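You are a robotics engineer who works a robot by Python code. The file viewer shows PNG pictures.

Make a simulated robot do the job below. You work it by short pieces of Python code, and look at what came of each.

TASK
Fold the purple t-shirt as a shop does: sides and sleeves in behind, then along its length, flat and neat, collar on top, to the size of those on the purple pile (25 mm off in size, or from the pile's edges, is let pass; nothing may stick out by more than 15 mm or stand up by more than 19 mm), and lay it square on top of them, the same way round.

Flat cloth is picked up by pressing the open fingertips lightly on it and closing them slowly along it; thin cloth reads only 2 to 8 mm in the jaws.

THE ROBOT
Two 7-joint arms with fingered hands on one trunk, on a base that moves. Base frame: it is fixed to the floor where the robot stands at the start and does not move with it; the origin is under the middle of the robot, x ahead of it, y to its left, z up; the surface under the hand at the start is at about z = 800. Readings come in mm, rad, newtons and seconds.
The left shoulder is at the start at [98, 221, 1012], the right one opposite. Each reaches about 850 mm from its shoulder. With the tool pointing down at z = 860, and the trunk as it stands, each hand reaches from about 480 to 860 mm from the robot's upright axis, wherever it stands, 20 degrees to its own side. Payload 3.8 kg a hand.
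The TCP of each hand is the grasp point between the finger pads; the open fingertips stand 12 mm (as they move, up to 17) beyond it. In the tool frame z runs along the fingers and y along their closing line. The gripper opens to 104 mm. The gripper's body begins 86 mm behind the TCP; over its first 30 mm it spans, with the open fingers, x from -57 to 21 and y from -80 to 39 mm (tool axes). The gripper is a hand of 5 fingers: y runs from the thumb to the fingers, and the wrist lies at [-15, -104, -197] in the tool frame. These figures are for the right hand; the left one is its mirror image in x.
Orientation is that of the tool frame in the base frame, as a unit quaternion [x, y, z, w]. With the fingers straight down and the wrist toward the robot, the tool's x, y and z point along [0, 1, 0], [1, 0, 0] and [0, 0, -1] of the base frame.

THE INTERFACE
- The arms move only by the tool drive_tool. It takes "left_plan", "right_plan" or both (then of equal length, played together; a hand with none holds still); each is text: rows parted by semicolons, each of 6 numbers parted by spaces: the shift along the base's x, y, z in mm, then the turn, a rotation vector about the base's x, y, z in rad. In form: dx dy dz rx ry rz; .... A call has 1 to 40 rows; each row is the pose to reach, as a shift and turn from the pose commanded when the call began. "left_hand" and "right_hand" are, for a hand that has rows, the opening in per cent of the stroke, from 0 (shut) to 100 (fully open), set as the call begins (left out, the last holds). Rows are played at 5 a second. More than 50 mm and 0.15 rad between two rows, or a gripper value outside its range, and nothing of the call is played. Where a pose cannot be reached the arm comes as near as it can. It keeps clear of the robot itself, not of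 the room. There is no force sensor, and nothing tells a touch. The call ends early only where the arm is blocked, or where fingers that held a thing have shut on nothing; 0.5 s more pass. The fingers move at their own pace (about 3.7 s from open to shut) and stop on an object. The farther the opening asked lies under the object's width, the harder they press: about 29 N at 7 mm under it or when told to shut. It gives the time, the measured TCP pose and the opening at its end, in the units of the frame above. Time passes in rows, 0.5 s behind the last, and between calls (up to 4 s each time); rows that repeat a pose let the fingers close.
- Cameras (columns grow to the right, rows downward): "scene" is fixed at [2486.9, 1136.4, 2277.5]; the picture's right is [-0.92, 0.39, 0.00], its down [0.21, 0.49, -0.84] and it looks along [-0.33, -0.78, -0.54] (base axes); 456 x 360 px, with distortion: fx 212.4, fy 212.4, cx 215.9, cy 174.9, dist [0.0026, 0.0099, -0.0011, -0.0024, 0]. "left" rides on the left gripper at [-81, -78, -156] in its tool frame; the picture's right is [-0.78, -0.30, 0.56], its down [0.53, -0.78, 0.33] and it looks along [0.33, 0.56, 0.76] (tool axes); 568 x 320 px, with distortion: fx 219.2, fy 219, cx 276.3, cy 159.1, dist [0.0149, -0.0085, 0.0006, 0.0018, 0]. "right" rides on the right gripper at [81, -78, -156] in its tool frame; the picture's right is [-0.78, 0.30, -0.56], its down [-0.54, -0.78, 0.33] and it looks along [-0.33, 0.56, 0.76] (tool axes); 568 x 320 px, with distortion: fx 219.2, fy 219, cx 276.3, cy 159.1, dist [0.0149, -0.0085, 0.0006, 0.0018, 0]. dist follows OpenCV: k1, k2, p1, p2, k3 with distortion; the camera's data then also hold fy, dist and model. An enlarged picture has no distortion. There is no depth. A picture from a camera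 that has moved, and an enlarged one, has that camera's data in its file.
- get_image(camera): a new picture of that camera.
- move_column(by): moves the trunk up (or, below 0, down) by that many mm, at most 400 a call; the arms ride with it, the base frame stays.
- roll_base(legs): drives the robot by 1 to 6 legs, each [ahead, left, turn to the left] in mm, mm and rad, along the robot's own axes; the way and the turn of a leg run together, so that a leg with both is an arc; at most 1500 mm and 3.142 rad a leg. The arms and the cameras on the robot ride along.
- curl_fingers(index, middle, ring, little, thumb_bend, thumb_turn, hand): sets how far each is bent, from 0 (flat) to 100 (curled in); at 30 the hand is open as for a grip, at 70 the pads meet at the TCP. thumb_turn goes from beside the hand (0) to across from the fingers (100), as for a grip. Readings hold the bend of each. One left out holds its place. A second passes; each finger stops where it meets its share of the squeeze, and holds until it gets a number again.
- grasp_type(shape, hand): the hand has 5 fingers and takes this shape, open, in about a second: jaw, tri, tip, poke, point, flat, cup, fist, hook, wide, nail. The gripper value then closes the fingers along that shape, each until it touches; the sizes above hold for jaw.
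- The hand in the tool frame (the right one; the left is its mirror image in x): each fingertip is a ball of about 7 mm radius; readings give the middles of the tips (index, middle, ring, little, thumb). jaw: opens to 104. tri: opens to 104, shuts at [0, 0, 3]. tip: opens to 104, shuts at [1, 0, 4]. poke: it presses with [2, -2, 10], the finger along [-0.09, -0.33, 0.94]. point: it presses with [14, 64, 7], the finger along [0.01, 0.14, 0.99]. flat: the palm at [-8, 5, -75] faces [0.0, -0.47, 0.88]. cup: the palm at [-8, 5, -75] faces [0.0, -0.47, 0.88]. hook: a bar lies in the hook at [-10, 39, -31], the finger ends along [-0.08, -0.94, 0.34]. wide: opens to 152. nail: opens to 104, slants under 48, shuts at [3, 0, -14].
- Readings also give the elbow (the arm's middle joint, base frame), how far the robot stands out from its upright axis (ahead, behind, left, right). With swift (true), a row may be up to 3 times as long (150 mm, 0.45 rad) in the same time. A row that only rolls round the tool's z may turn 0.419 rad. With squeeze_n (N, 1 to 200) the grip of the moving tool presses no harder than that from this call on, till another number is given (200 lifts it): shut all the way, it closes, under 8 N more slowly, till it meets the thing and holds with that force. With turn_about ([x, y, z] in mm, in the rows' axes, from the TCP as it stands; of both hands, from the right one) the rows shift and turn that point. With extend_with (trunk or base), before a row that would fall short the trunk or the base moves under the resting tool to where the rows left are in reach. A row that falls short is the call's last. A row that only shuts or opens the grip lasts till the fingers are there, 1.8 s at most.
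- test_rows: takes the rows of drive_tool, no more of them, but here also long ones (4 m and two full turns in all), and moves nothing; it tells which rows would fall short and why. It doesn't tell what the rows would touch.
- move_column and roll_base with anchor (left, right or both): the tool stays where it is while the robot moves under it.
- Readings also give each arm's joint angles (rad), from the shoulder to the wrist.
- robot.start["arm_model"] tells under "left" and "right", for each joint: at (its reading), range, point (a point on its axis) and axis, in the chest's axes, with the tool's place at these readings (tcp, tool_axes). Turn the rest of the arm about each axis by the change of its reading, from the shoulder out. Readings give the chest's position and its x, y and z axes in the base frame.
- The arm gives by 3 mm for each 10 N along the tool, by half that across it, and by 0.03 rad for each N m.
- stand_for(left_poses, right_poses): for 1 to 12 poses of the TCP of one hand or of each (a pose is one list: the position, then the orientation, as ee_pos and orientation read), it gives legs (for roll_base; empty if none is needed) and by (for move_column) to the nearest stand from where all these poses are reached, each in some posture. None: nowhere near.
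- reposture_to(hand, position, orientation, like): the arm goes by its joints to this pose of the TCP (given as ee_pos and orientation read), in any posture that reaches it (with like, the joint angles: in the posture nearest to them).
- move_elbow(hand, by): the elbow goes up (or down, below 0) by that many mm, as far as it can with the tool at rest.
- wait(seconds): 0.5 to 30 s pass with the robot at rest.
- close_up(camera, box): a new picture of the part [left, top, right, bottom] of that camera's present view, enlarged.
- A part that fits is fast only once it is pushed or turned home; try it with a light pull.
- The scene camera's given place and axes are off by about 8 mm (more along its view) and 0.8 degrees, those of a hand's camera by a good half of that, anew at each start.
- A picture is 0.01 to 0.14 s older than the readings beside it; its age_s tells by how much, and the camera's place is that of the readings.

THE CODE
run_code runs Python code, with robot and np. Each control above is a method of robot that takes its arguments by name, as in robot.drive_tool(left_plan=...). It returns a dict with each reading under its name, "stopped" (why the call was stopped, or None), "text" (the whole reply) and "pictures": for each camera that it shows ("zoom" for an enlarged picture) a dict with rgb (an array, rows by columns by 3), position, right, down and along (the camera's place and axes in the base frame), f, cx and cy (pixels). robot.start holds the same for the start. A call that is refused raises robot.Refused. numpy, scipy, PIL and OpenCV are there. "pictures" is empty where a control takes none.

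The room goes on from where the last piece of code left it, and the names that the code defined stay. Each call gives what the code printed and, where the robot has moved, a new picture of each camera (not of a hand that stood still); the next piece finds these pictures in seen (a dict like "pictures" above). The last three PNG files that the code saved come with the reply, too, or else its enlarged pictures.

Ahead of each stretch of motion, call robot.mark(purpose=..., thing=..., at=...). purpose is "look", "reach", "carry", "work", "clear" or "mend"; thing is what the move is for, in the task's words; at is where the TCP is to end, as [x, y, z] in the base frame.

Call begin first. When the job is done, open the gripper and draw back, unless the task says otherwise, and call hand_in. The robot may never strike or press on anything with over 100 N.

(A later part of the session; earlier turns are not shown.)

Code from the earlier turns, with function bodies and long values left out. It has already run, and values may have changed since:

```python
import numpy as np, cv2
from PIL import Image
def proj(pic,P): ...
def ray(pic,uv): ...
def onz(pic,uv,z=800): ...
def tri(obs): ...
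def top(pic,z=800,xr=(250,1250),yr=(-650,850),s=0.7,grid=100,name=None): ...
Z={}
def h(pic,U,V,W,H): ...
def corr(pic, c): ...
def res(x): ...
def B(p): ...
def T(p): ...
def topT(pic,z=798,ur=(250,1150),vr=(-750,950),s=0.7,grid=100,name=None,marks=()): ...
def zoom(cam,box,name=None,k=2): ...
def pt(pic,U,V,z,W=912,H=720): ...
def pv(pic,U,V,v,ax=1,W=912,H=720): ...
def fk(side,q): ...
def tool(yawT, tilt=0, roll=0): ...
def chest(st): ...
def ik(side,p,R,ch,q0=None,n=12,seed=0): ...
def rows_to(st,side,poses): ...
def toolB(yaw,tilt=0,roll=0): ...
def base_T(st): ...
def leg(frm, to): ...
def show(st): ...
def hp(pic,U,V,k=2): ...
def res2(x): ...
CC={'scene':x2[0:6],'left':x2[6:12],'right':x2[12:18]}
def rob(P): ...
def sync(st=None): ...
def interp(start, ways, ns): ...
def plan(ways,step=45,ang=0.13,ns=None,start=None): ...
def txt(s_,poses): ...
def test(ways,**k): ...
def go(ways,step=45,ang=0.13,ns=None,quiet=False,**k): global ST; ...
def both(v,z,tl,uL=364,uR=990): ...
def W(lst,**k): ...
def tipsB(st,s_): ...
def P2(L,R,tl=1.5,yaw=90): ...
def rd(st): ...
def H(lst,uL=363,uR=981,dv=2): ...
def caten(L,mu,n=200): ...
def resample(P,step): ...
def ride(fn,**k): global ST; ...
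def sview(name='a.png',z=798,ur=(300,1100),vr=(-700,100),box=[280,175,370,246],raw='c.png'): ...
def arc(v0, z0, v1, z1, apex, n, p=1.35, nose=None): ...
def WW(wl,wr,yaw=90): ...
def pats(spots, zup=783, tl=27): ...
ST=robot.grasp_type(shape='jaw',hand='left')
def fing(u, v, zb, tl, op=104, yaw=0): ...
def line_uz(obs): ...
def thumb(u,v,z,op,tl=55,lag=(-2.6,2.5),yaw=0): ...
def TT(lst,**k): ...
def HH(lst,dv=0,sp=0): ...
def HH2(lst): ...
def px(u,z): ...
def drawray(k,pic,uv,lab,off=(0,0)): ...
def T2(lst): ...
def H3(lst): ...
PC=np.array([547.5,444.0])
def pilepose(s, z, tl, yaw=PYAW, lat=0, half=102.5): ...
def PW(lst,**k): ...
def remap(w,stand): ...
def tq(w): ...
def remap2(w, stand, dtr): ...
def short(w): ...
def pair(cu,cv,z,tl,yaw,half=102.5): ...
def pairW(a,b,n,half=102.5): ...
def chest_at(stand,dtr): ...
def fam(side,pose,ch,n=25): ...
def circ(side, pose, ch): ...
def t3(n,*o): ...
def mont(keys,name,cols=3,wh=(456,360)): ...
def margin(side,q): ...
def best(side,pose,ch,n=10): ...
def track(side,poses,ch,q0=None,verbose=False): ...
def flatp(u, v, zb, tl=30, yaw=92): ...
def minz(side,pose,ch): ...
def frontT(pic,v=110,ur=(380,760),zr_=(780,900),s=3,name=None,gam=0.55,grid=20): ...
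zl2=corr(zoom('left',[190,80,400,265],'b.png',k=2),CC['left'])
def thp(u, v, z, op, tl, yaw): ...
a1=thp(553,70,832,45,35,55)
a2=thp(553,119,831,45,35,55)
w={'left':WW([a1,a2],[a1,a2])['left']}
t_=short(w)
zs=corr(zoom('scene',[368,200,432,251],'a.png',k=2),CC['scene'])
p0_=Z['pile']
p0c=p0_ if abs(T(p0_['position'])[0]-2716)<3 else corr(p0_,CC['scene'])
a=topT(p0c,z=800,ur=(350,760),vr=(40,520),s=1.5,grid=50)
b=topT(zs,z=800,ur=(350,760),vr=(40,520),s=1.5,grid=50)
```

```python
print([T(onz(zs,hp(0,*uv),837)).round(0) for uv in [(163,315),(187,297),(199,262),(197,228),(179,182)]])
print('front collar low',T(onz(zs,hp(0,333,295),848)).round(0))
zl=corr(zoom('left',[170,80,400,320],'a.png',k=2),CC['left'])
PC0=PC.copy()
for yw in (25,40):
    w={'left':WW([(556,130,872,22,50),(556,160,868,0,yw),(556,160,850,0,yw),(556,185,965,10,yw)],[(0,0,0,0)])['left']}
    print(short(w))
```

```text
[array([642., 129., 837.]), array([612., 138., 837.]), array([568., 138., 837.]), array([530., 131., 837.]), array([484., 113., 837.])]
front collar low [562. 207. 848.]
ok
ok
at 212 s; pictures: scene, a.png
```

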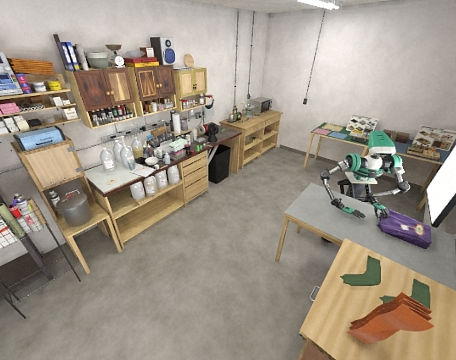

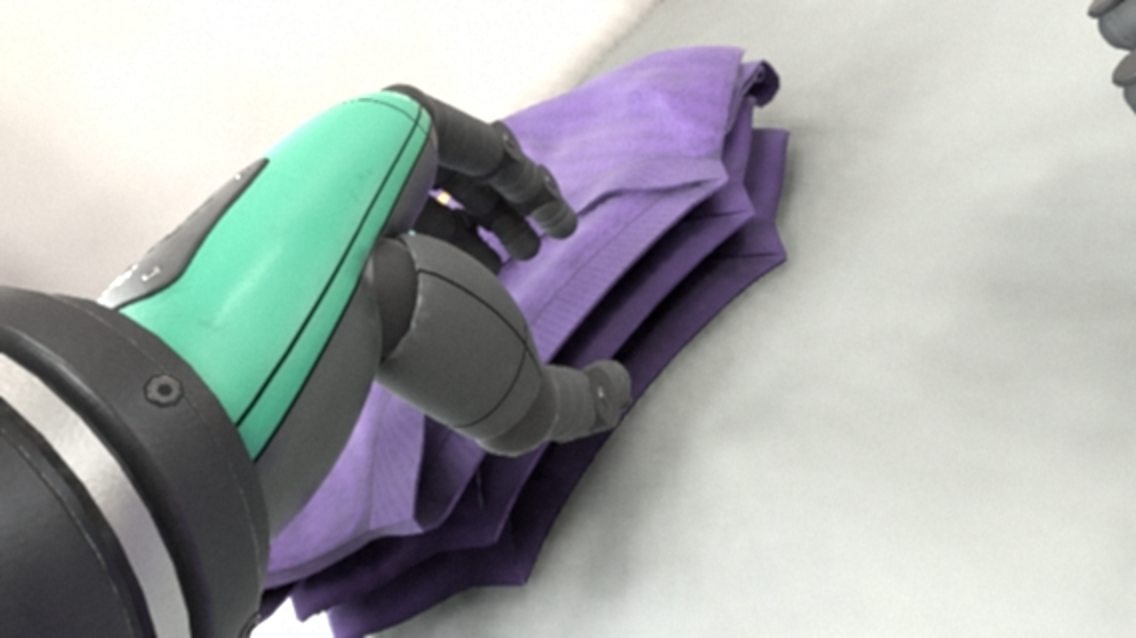

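```python
LW=lambda lst:{'left':[(e[:3],tool(e[4],e[3],e[5] if len(e)>5 else 0)) for e in lst]}
RW=lambda lst:{'right':[(e[:3],tool(e[4],e[3],e[5] if len(e)>5 else 0)) for e in lst]}
def shortw(w):
    pl=plan(w,ns=[1]*len(next(iter(w.values()))))
    r=robot.test_rows(**{s_+'_plan':txt(s_,pl[s_]) for s_ in pl})
    t=' | '.join(l[:170] for l in r['text'].split('\n') if 'fingertips' not in l)
    return 'ok' if 'fall short' not in t and 'every row' in t else t
w=LW([(563,131,868,31,52,0),(562,153,872,0,15,8),(562,153,851,0,15,8)])
t_=shortw(w);print(t_)
if t_=='ok':
    go(w,step=[20,30,11],left_hand=38,quiet=True);rd(ST);print(T(tipsB(ST,'left')).round(0))
    zs=corr(zoom('scene',[368,195,418,235],'b.png',k=2),CC['scene'])
    zr=corr(zoom('right',[90,0,340,160],'c.png',k=2),CC['right']);frontT(zr,v=150,name='a.png',zr_=(780,920))
```

```text
ok
left [561.7 153.6 850.8] lag [-0.3  0.6 -0.2] w 36.7 rot [ 0.001 -0.002 -0.003] tipz [839.6 841.  847.4 861.6 841. ] [55.0, 55.0, 55.0, 55.0, 56.0, 100.0]
right [657.6 -59.5 780.8] lag [-0.2  0.2  0.1] w 0.0 rot [-0.003  0.    -0.002] tipz [845.4 845.4 845.6 844.3 843. ] [0.0, 0.0, 1.0, 0.0, 70.0, 0.0]
[[589. 155. 847.]
 [585. 173. 848.]
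 [580. 187. 854.]
 [580. 200. 869.]
 [535. 146. 848.]]
at 215 s; pictures: scene, left, b.png, c.png, a.png
```

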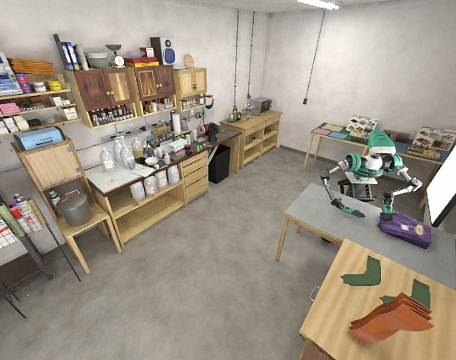

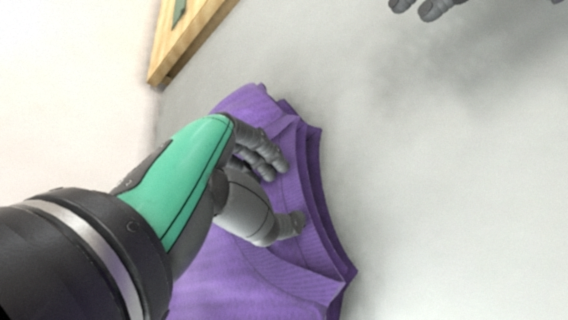

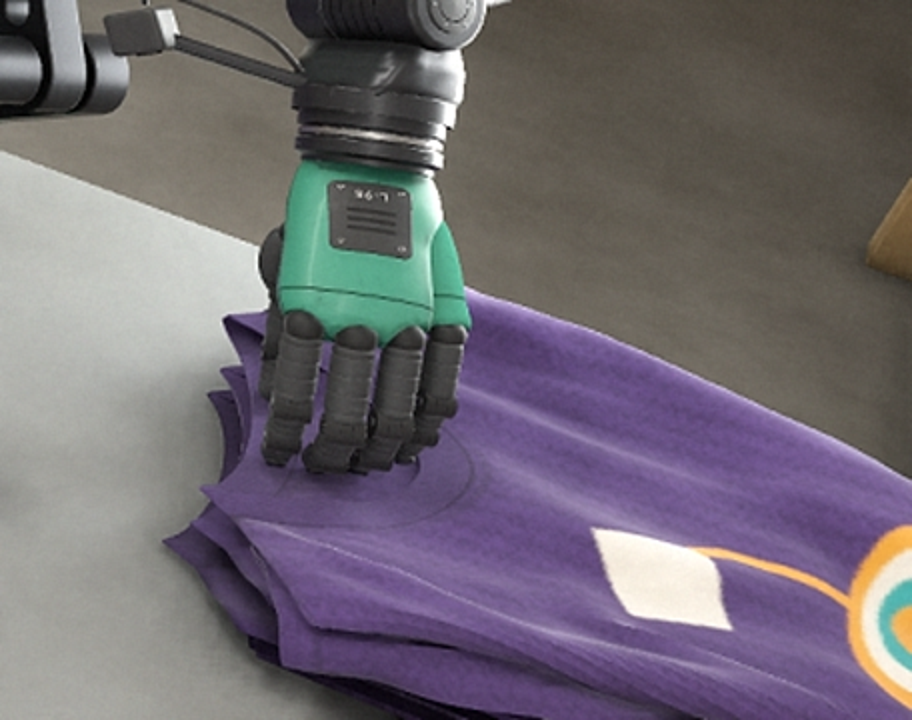

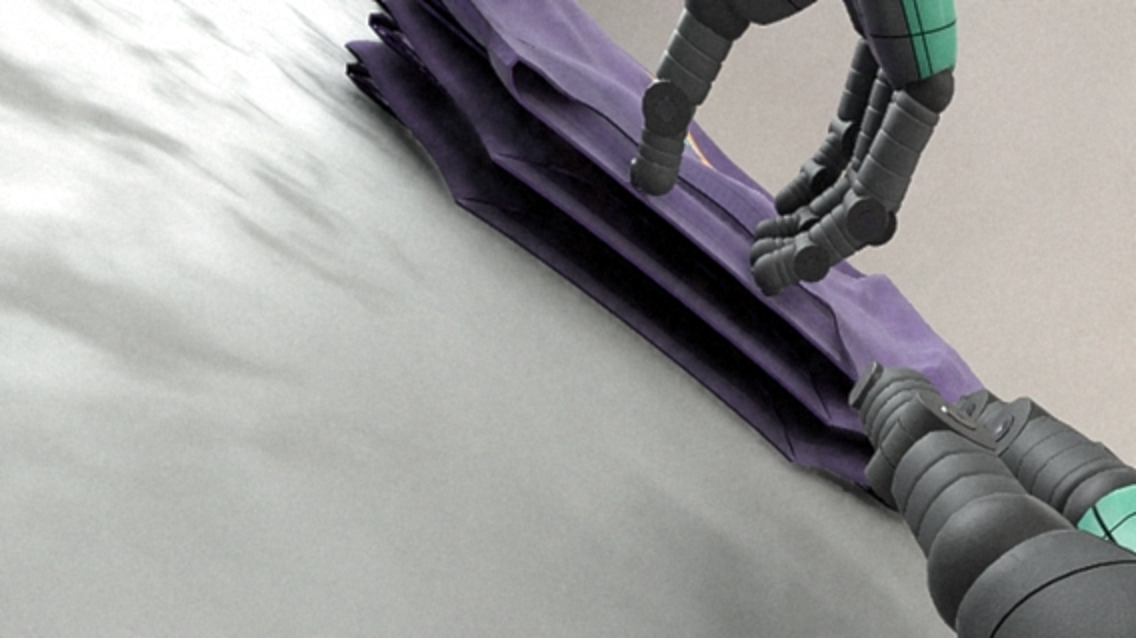

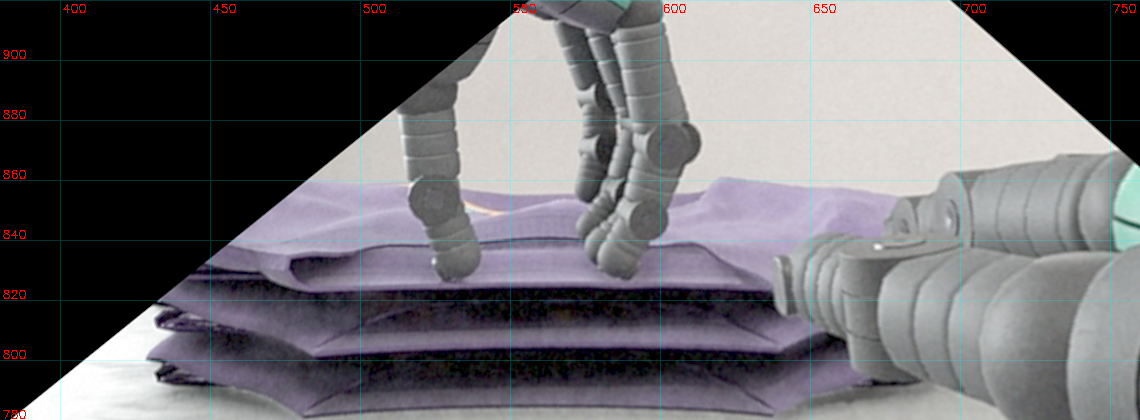

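```python
go(LW([(562,153,847.5,0,15,8)]),ns=[1],quiet=True);rd(ST)
go(LW([(562,153,847.5,0,15,8)]),ns=[7],left_hand=0,quiet=True);rd(ST)
go(LW([(562,155,875,0,15,8)]),ns=[3],quiet=True);rd(ST)
zs=corr(zoom('scene',[368,195,418,235],'b.png',k=2),CC['scene'])
zr=corr(zoom('right',[90,0,340,160],'c.png',k=2),CC['right']);frontT(zr,v=150,name='a.png',zr_=(780,920))
```

```text
left [562.3 153.4 850. ] lag [0.3 0.4 2.5] w 37.0 rot [ 0.003 -0.006 -0.001] tipz [839.3 841.2 846.8 860.9 840.1] [55.0, 55.0, 55.0, 55.0, 56.0, 100.0]
right [657.3 -60.  781.2] lag [-0.5 -0.2  0.5] w 0.0 rot [-0.001 -0.001 -0.005] tipz [845.9 846.  846.1 844.9 843.3] [0.0, 0.0, 1.0, 0.0, 70.0, 0.0]
left [562.3 153.6 849. ] lag [0.3 0.6 1.5] w 0.0 rot [ 0.001 -0.005 -0.001] tipz [837.8 844.4 844.9 859.5 845.3] [68.0, 74.0, 71.0, 71.0, 73.0, 100.0]
right [657.6 -59.9 780.9] lag [-0.2 -0.1  0.2] w 0.0 rot [-0.003  0.    -0.002] tipz [845.5 845.5 845.7 844.4 843.1] [0.0, 0.0, 1.0, 0.0, 70.0, 0.0]
left [562.  155.6 874.8] lag [-0.   0.6 -0.2] w 0.0 rot [-0.    -0.003 -0.003] tipz [863.7 869.8 870.7 885.8 871.1] [67.0, 74.0, 71.0, 71.0, 72.0, 100.0]
right [657.7 -59.7 780.9] lag [-0.   0.1  0.2] w 0.0 rot [-0.003  0.    -0.002] tipz [845.5 845.5 845.7 844.4 843.1] [0.0, 0.0, 1.0, 0.0, 70.0, 0.0]
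at 220 s; pictures: scene, left, b.png, c.png, a.png
```

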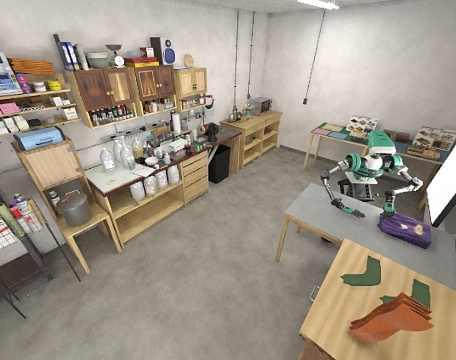

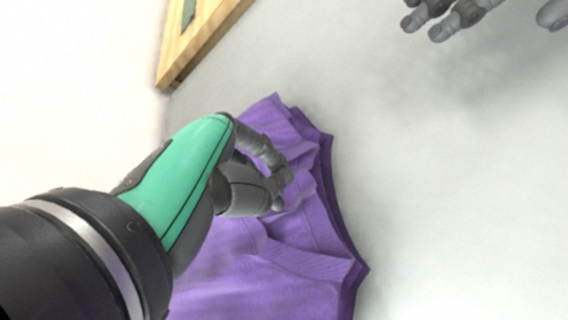

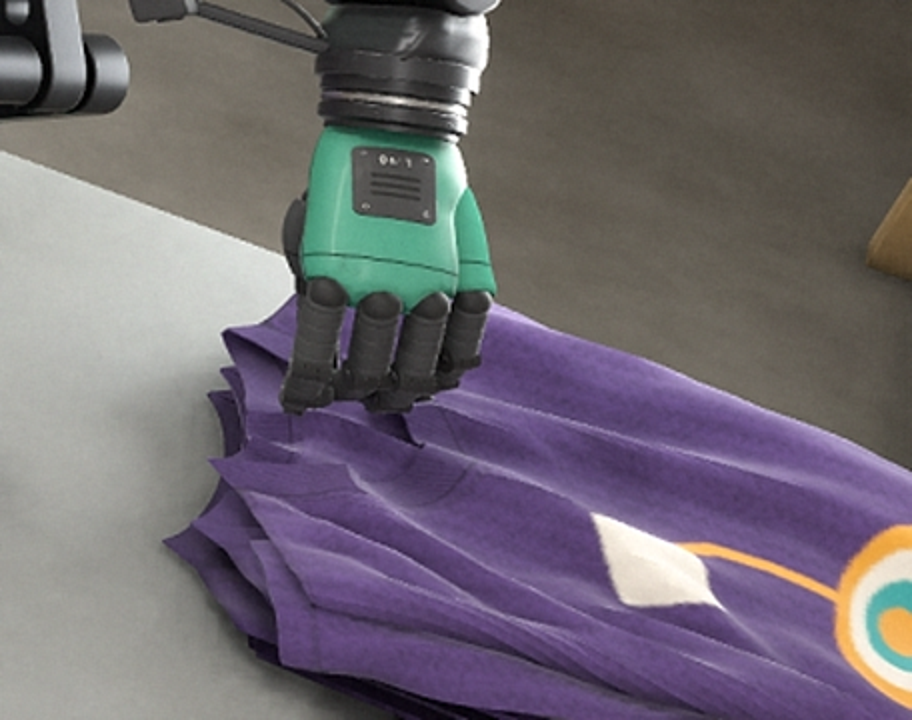

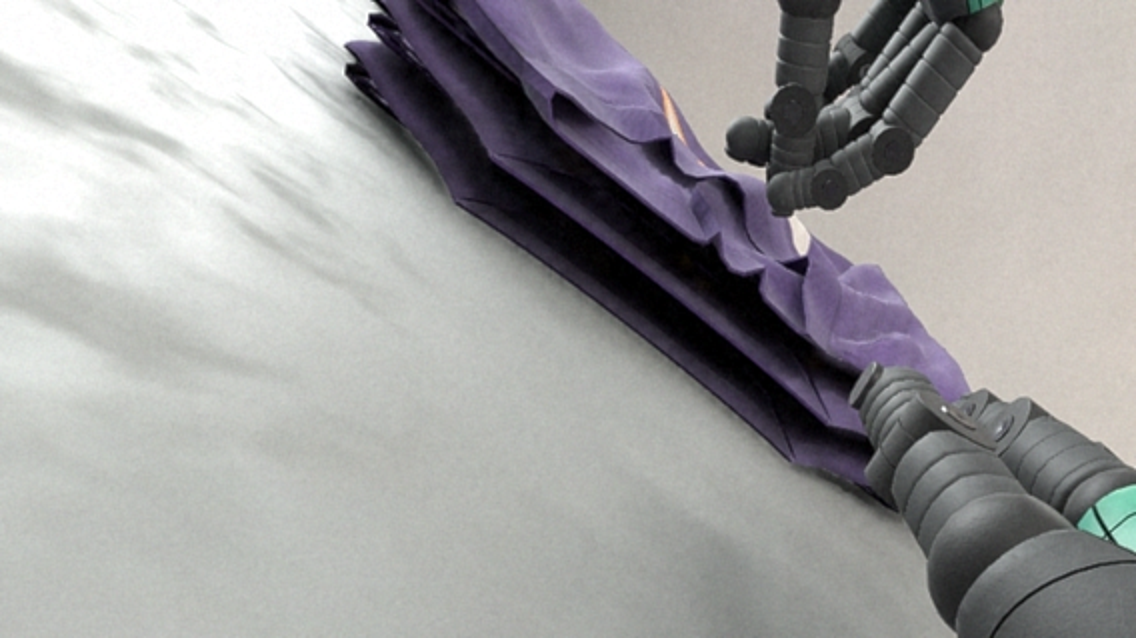

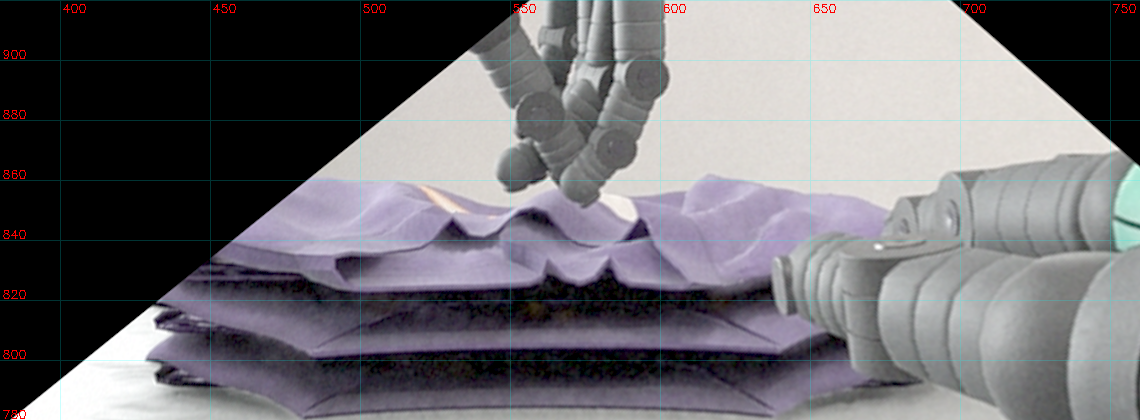

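```python
go(LW([(570,152,868,0,10,4),(571,152,850,0,10,4)]),ns=[6,3],left_hand=68,quiet=True);rd(ST);print(T(tipsB(ST,'left')).round(0))
zs=corr(zoom('scene',[368,195,418,235],'b.png',k=2),CC['scene'])
zr=corr(zoom('right',[90,0,340,160],'c.png',k=2),CC['right']);frontT(zr,v=150,name='a.png',zr_=(780,920))
```

```text
left [570.8 152.4 850.8] lag [-0.2  0.4  0.8] w 70.6 rot [-0.    -0.002  0.001] tipz [838.8 841.5 845.8 859.6 841. ] [43.0, 43.0, 43.0, 43.0, 42.0, 99.0]
right [657.6 -59.6 780.9] lag [-0.2  0.1  0.2] w 0.0 rot [-0.003  0.    -0.002] tipz [845.5 845.5 845.7 844.4 843.1] [0.0, 0.0, 1.0, 0.0, 70.0, 0.0]
[[613. 155. 846.]
 [610. 171. 848.]
 [608. 187. 853.]
 [607. 201. 867.]
 [529. 145. 848.]]
at 223 s; pictures: scene, left, b.png, c.png, a.png
```

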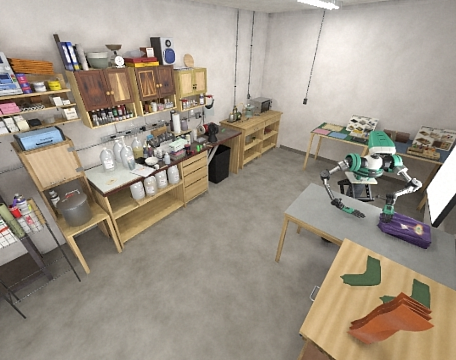

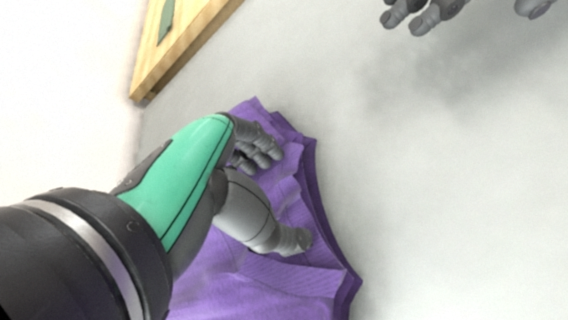

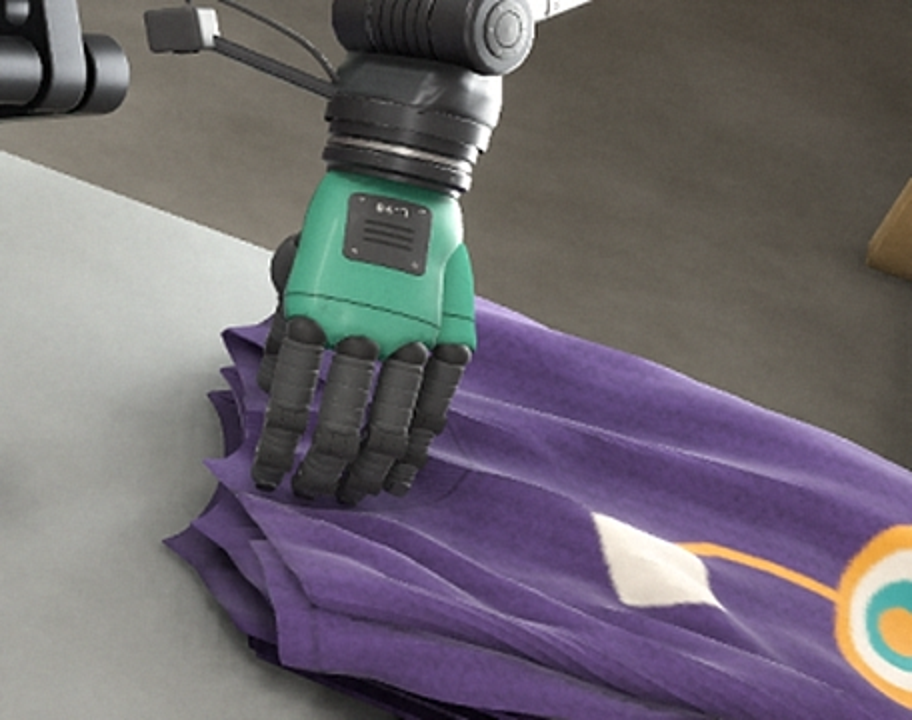

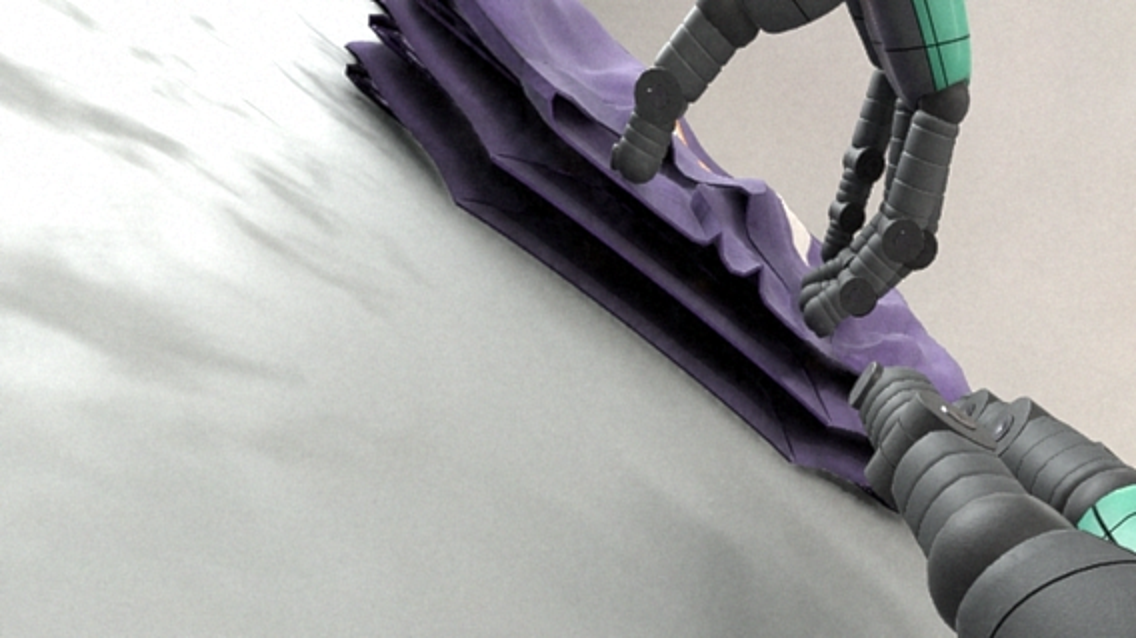

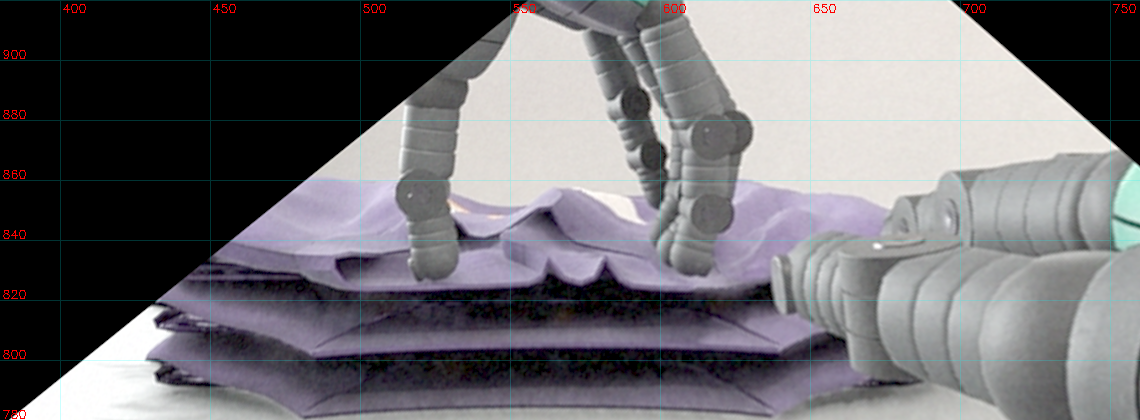

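```python
go(LW([(571,152,848.3,0,10,3)]),ns=[1],quiet=True);rd(ST)
go(LW([(571,152,848.3,0,10,3)]),ns=[13],left_hand=0,quiet=True);rd(ST)
go(LW([(570,154,875,0,10,3)]),ns=[3],quiet=True);rd(ST)
zs=corr(zoom('scene',[368,195,418,235],'b.png',k=2),CC['scene'])
zr=corr(zoom('right',[90,0,340,160],'c.png',k=2),CC['right']);frontT(zr,v=150,name='a.png',zr_=(780,920))
```

```text
left [570.9 152.4 850.6] lag [-0.1  0.4  2.3] w 70.8 rot [ 0.003 -0.008  0.002] tipz [838.9 840.5 845.4 859.  840.6] [43.0, 43.0, 43.0, 43.0, 42.0, 99.0]
right [657.2 -59.8 781.2] lag [-0.6 -0.   0.5] w 0.0 rot [-0.003  0.    -0.002] tipz [845.8 845.8 846.  844.7 843.4] [0.0, 0.0, 1.0, 0.0, 70.0, 0.0]
left [570.9 153.9 852. ] lag [-0.1  1.9  3.7] w 0.0 rot [ 0.005 -0.004  0.004] tipz [841.7 839.  846.6 859.1 841.4] [66.0, 67.0, 71.0, 71.0, 70.0, 100.0]
right [657.2 -59.7 781.3] lag [-0.6  0.1  0.6] w 0.0 rot [-0.001 -0.001 -0.005] tipz [846.  846.1 846.2 845.  843.4] [0.0, 0.0, 1.0, 0.0, 70.0, 0.0]
left [569.4 154.  874.8] lag [-0.6 -0.  -0.2] w 0.0 rot [-0.001 -0.     0.002] tipz [864.7 862.2 869.2 881.7 864.6] [67.0, 67.0, 71.0, 71.0, 70.0, 100.0]
right [657.7 -59.8 781. ] lag [-0.1 -0.   0.3] w 0.0 rot [-0.003  0.    -0.002] tipz [845.6 845.6 845.8 844.5 843.2] [0.0, 0.0, 1.0, 0.0, 70.0, 0.0]
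at 230 s; pictures: scene, left, b.png, c.png, a.png
```

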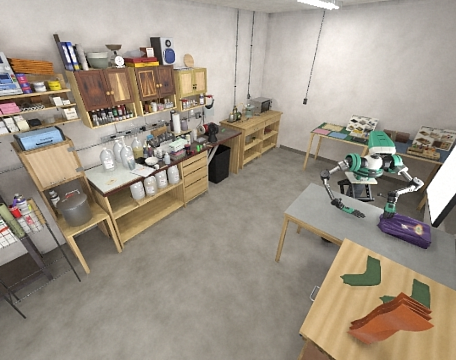

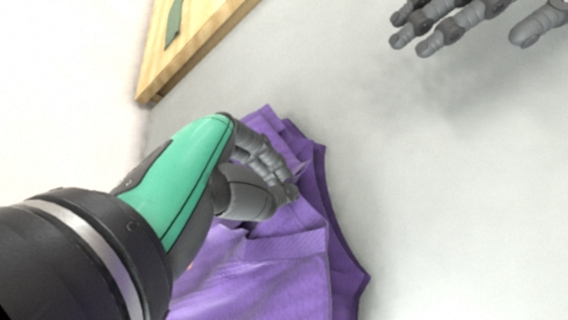

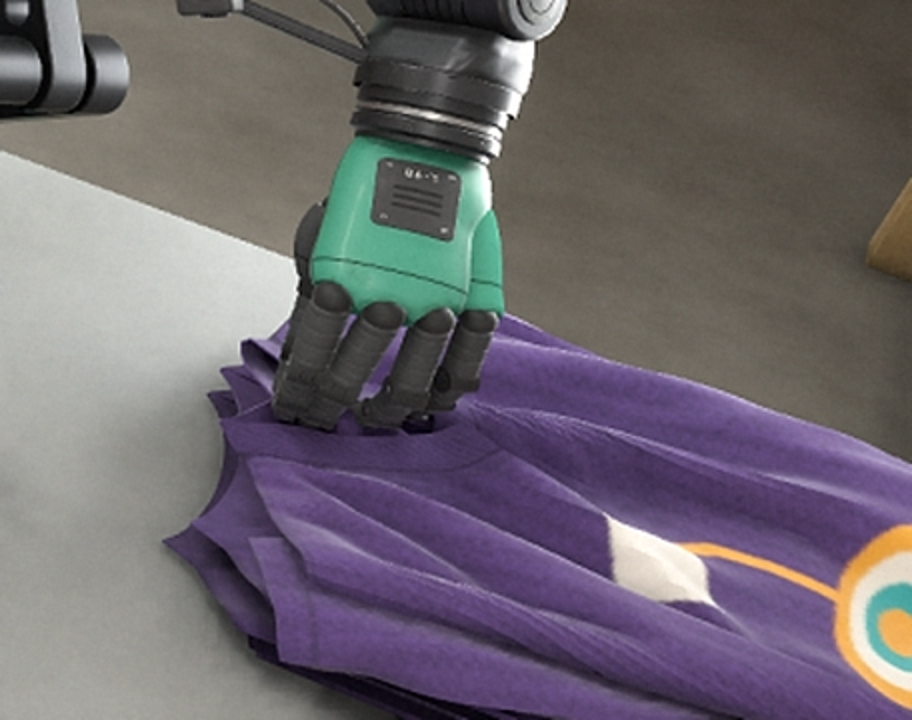

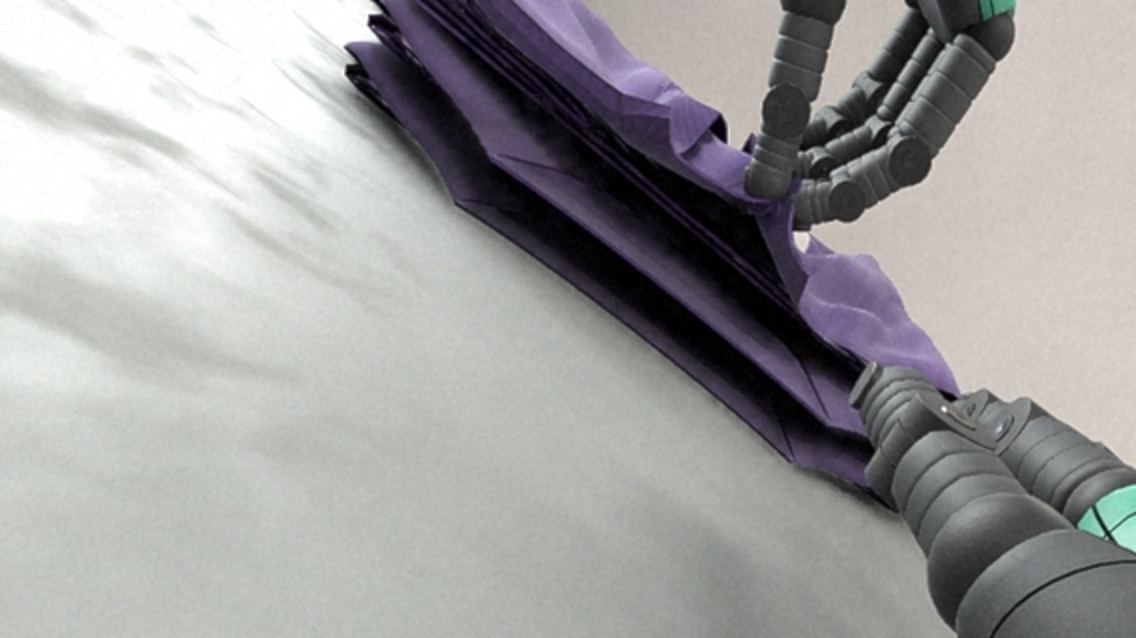

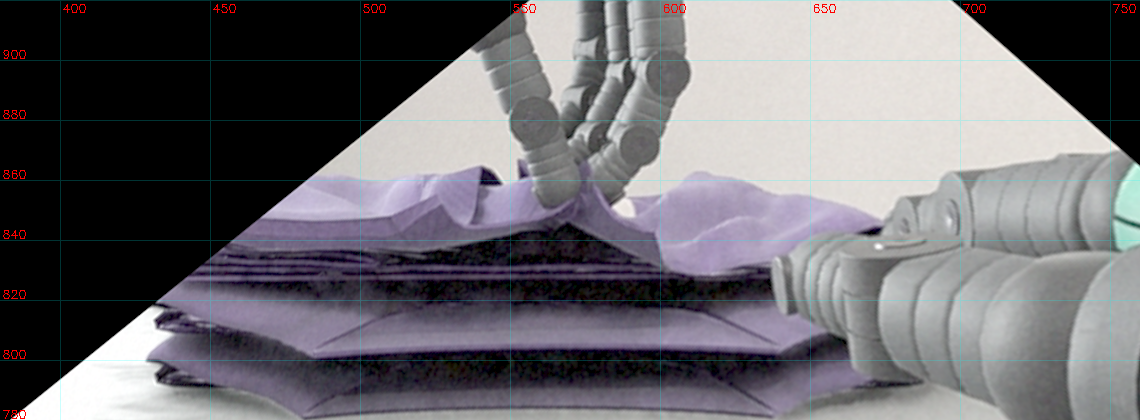

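```python
w={**LW([(567,162,920,0,10,3),(564,176,955,0,10,3)]),**RW([flatp(630,55,860,27,92),flatp(600,95,866,22,92)])}
t_=shortw(w);print(t_)
if t_=='ok':
    robot.mark(purpose='mend',thing="the purple t-shirt's side folds",at=B(w['right'][-1][0]).round(0).tolist())
    go(w,step=14,quiet=True);show(ST);rd(ST);print(T(tipsB(ST,'right')).round(0))
    zs=corr(zoom('scene',[366,192,430,243],'b.png',k=2),CC['scene'])
    zr=corr(zoom('right',[60,0,400,200],'c.png',k=2),CC['right']);frontT(zr,v=180,name='a.png',zr_=(780,970))
```

```text
ok
stopped: None t 232.2 base [  76.2 -150.8   38. ] trunk [-238.0, 218.0] chest [  83. -147. 1166.] out [640.0, 370.0, 360.0, 550.0]
left T [564.  176.3 955.2] w 0.0 q [1.532, 0.354, -1.386, 1.504, 0.97, -1.199, 0.682] elb [ 154.  282. 1120.]
right T [603.6   3.3 816.4] w 0.0 q [0.689, 1.159, -0.939, 1.749, 2.005, -0.49, -1.019] elb [ 478. -447. 1053.]
left [564.  176.3 955.2] lag [-0.   0.3  0.2] w 0.0 rot [-0.001 -0.     0.002] tipz [944.9 941.6 949.6 962.1 945. ] [67.0, 67.0, 71.0, 71.0, 70.0, 100.0]
right [603.6   3.3 816.4] lag [ 0.4 -0.5  0.7] w 0.0 rot [-0.004 -0.003 -0.001] tipz [867.9 865.8 868.  871.2 873.3] [0.0, 0.0, 1.0, 0.0, 70.0, 0.0]
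[[589.  83. 875.]
 [610.  95. 873.]
 [633.  86. 875.]
 [657.  62. 878.]
 [562.  37. 880.]]
at 232 s; pictures: scene, right, left, b.png, c.png, a.png
```

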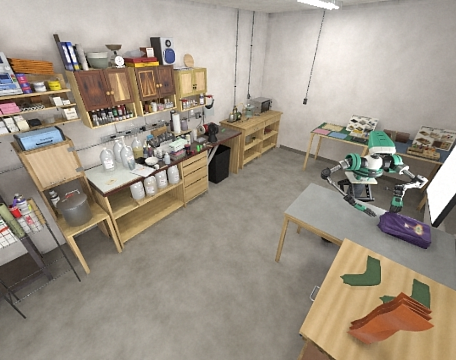

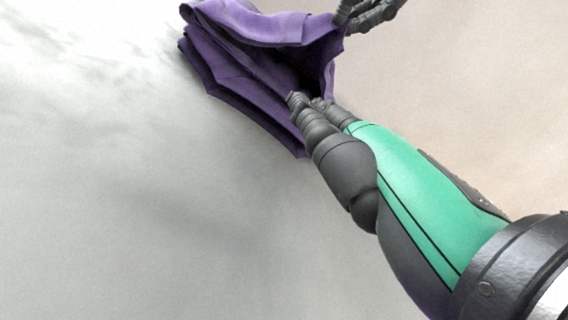

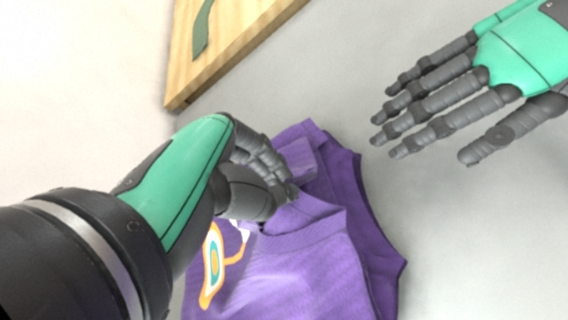

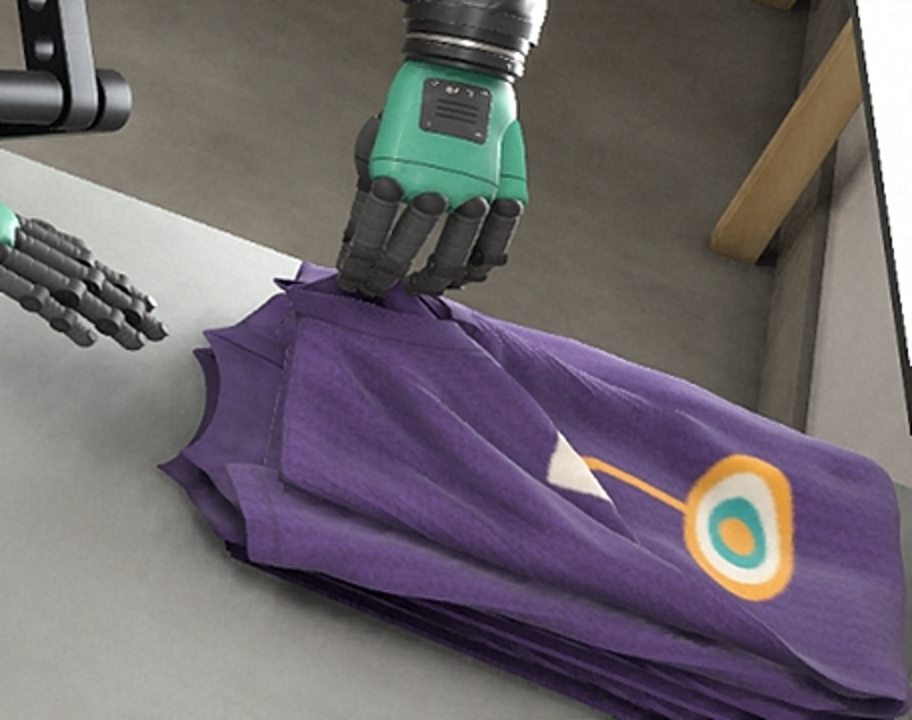

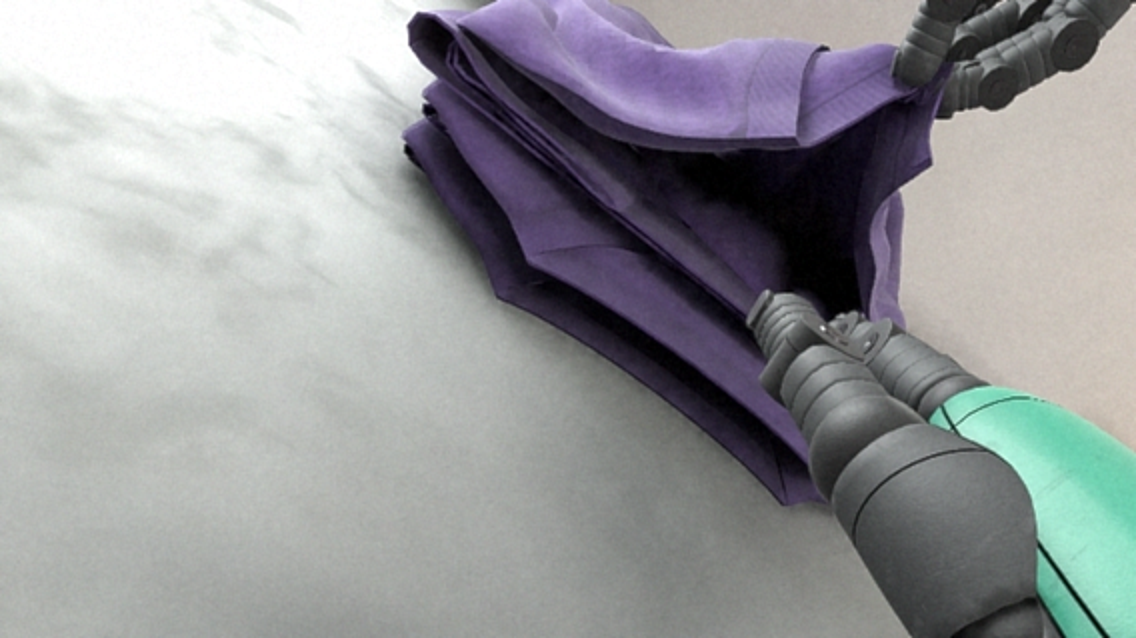

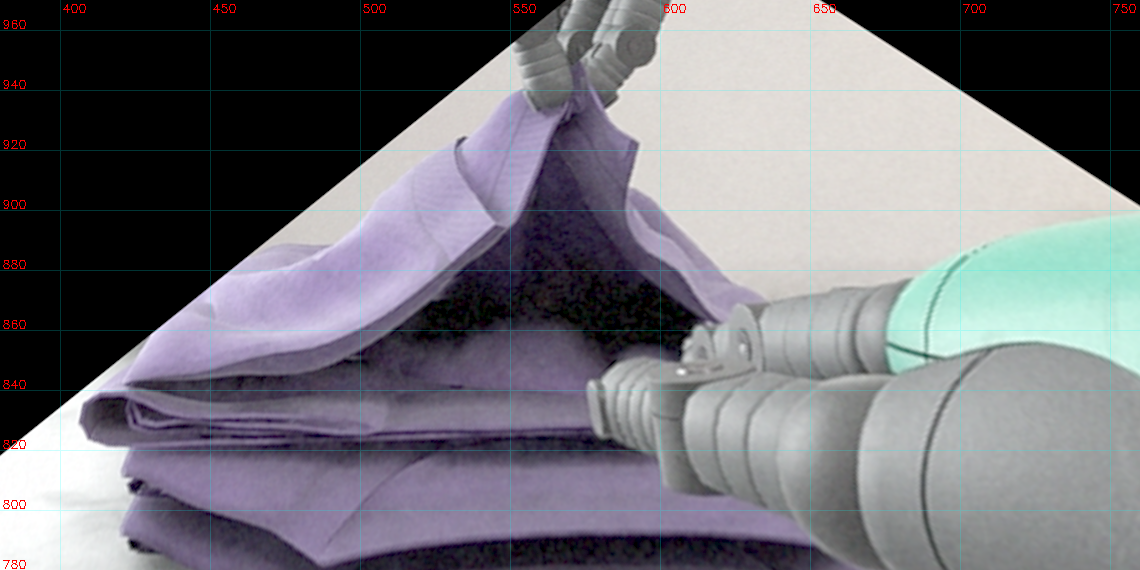

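```python
def avgzoom(cam,box,n=6):
    ps=[zoom(cam,box) for _ in range(n)];p=dict(ps[0]);p['rgb']=np.mean([q['rgb'].astype(float) for q in ps],0).round().astype(np.uint8);return corr(p,CC[cam])
def bright(p,name,g=0.5,k=2):
    im=(255*(p['rgb']/255.)**g).astype(np.uint8);Image.fromarray(im).resize((im.shape[1]*k,im.shape[0]*k),Image.BICUBIC).save(name)
zr=avgzoom('right',[170,0,370,125]);bright(zr,'a.png')
zl=avgzoom('left',[170,100,430,320]);bright(zl,'b.png',0.8)
frontT(zr,v=200,name='c.png',zr_=(800,960),ur=(400,680),s=4,gam=0.45)
print(T(zr['position']))
```

```text
[ 522.2736 -129.2476  927.908 ]
at 232 s; pictures: a.png, b.png, c.png
```

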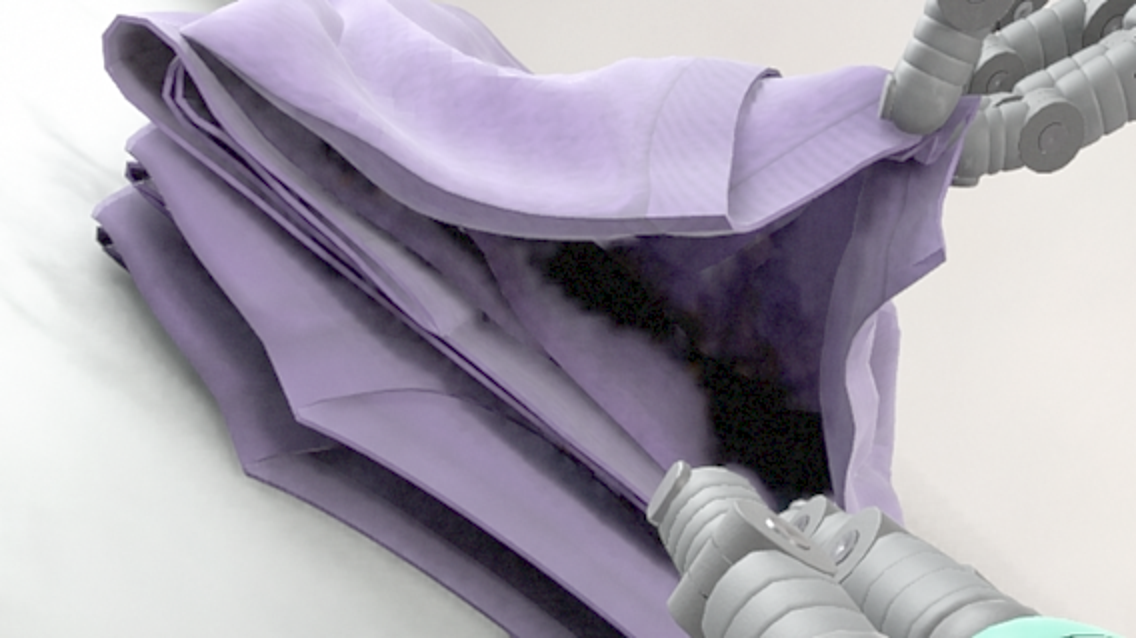

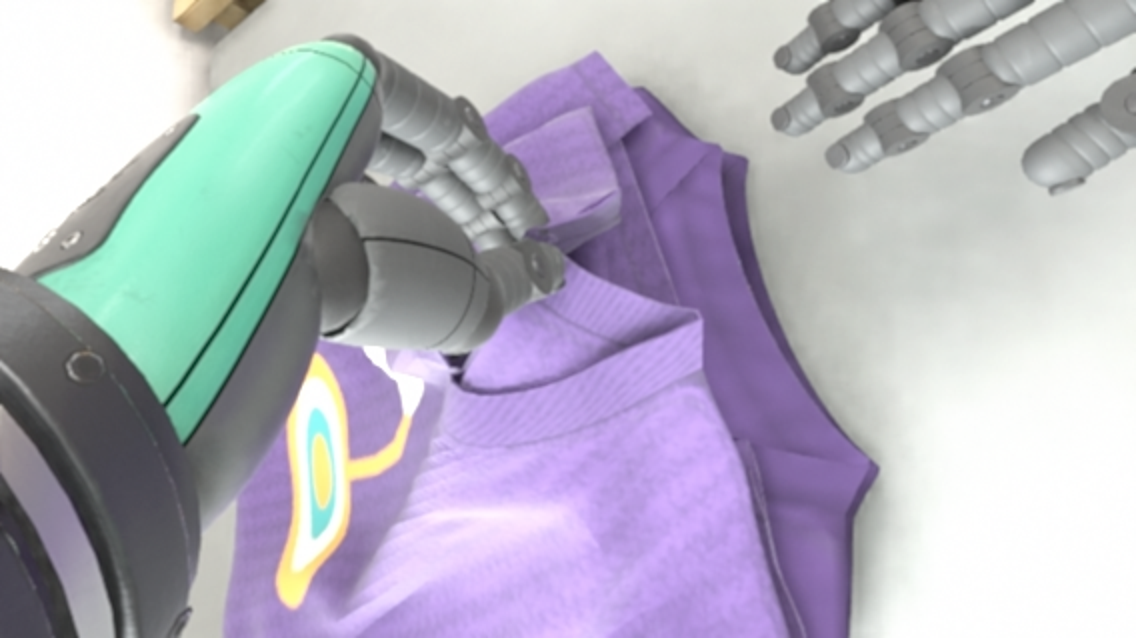

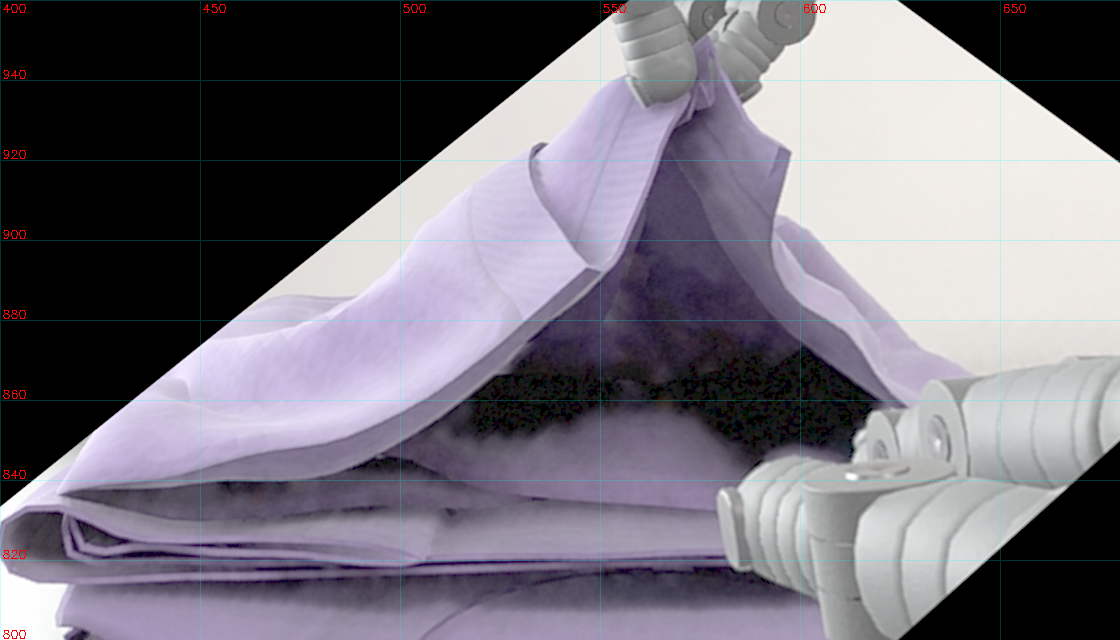

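```python
ride(robot.curl_fingers,thumb_turn=28,thumb_bend=70,hand='right')
print(ST['right_fingertips'],ST['right_bend']);print(T(tipsB(ST,'right')).round(0))
zs=corr(zoom('scene',[350,192,400,232],'b.png',k=2),CC['scene'])
zl=corr(zoom('left',[300,0,568,200],'a.png',k=2),CC['left'])
```

```text
stopped: None t 233.7 base [  76.2 -150.8   38. ] trunk [-238.0, 218.0] chest [  83. -147. 1166.] out [640.0, 370.0, 360.0, 550.0]
left T [564.1 176.1 954.4] w 0.0 q [1.532, 0.354, -1.388, 1.503, 0.97, -1.197, 0.682] elb [ 154.  282. 1120.]
right T [603.6   3.2 816.3] w 94.9 q [0.688, 1.157, -0.939, 1.747, 2.012, -0.49, -1.025] elb [ 478. -447. 1053.]
[]
[[12.1, 96.0, -24.7], [-10.2, 106.1, -18.4], [-32.9, 97.1, -24.2], [-55.2, 75.3, -36.3], [77.2, 9.5, -33.5]] [0.0, 0.0, 1.0, 0.0, 81.0, 25.0]
[[589.  83. 875.]
 [611.  95. 873.]
 [634.  85. 875.]
 [657.  62. 878.]
 [527.  -3. 851.]]
at 234 s; pictures: scene, right, b.png, a.png
```

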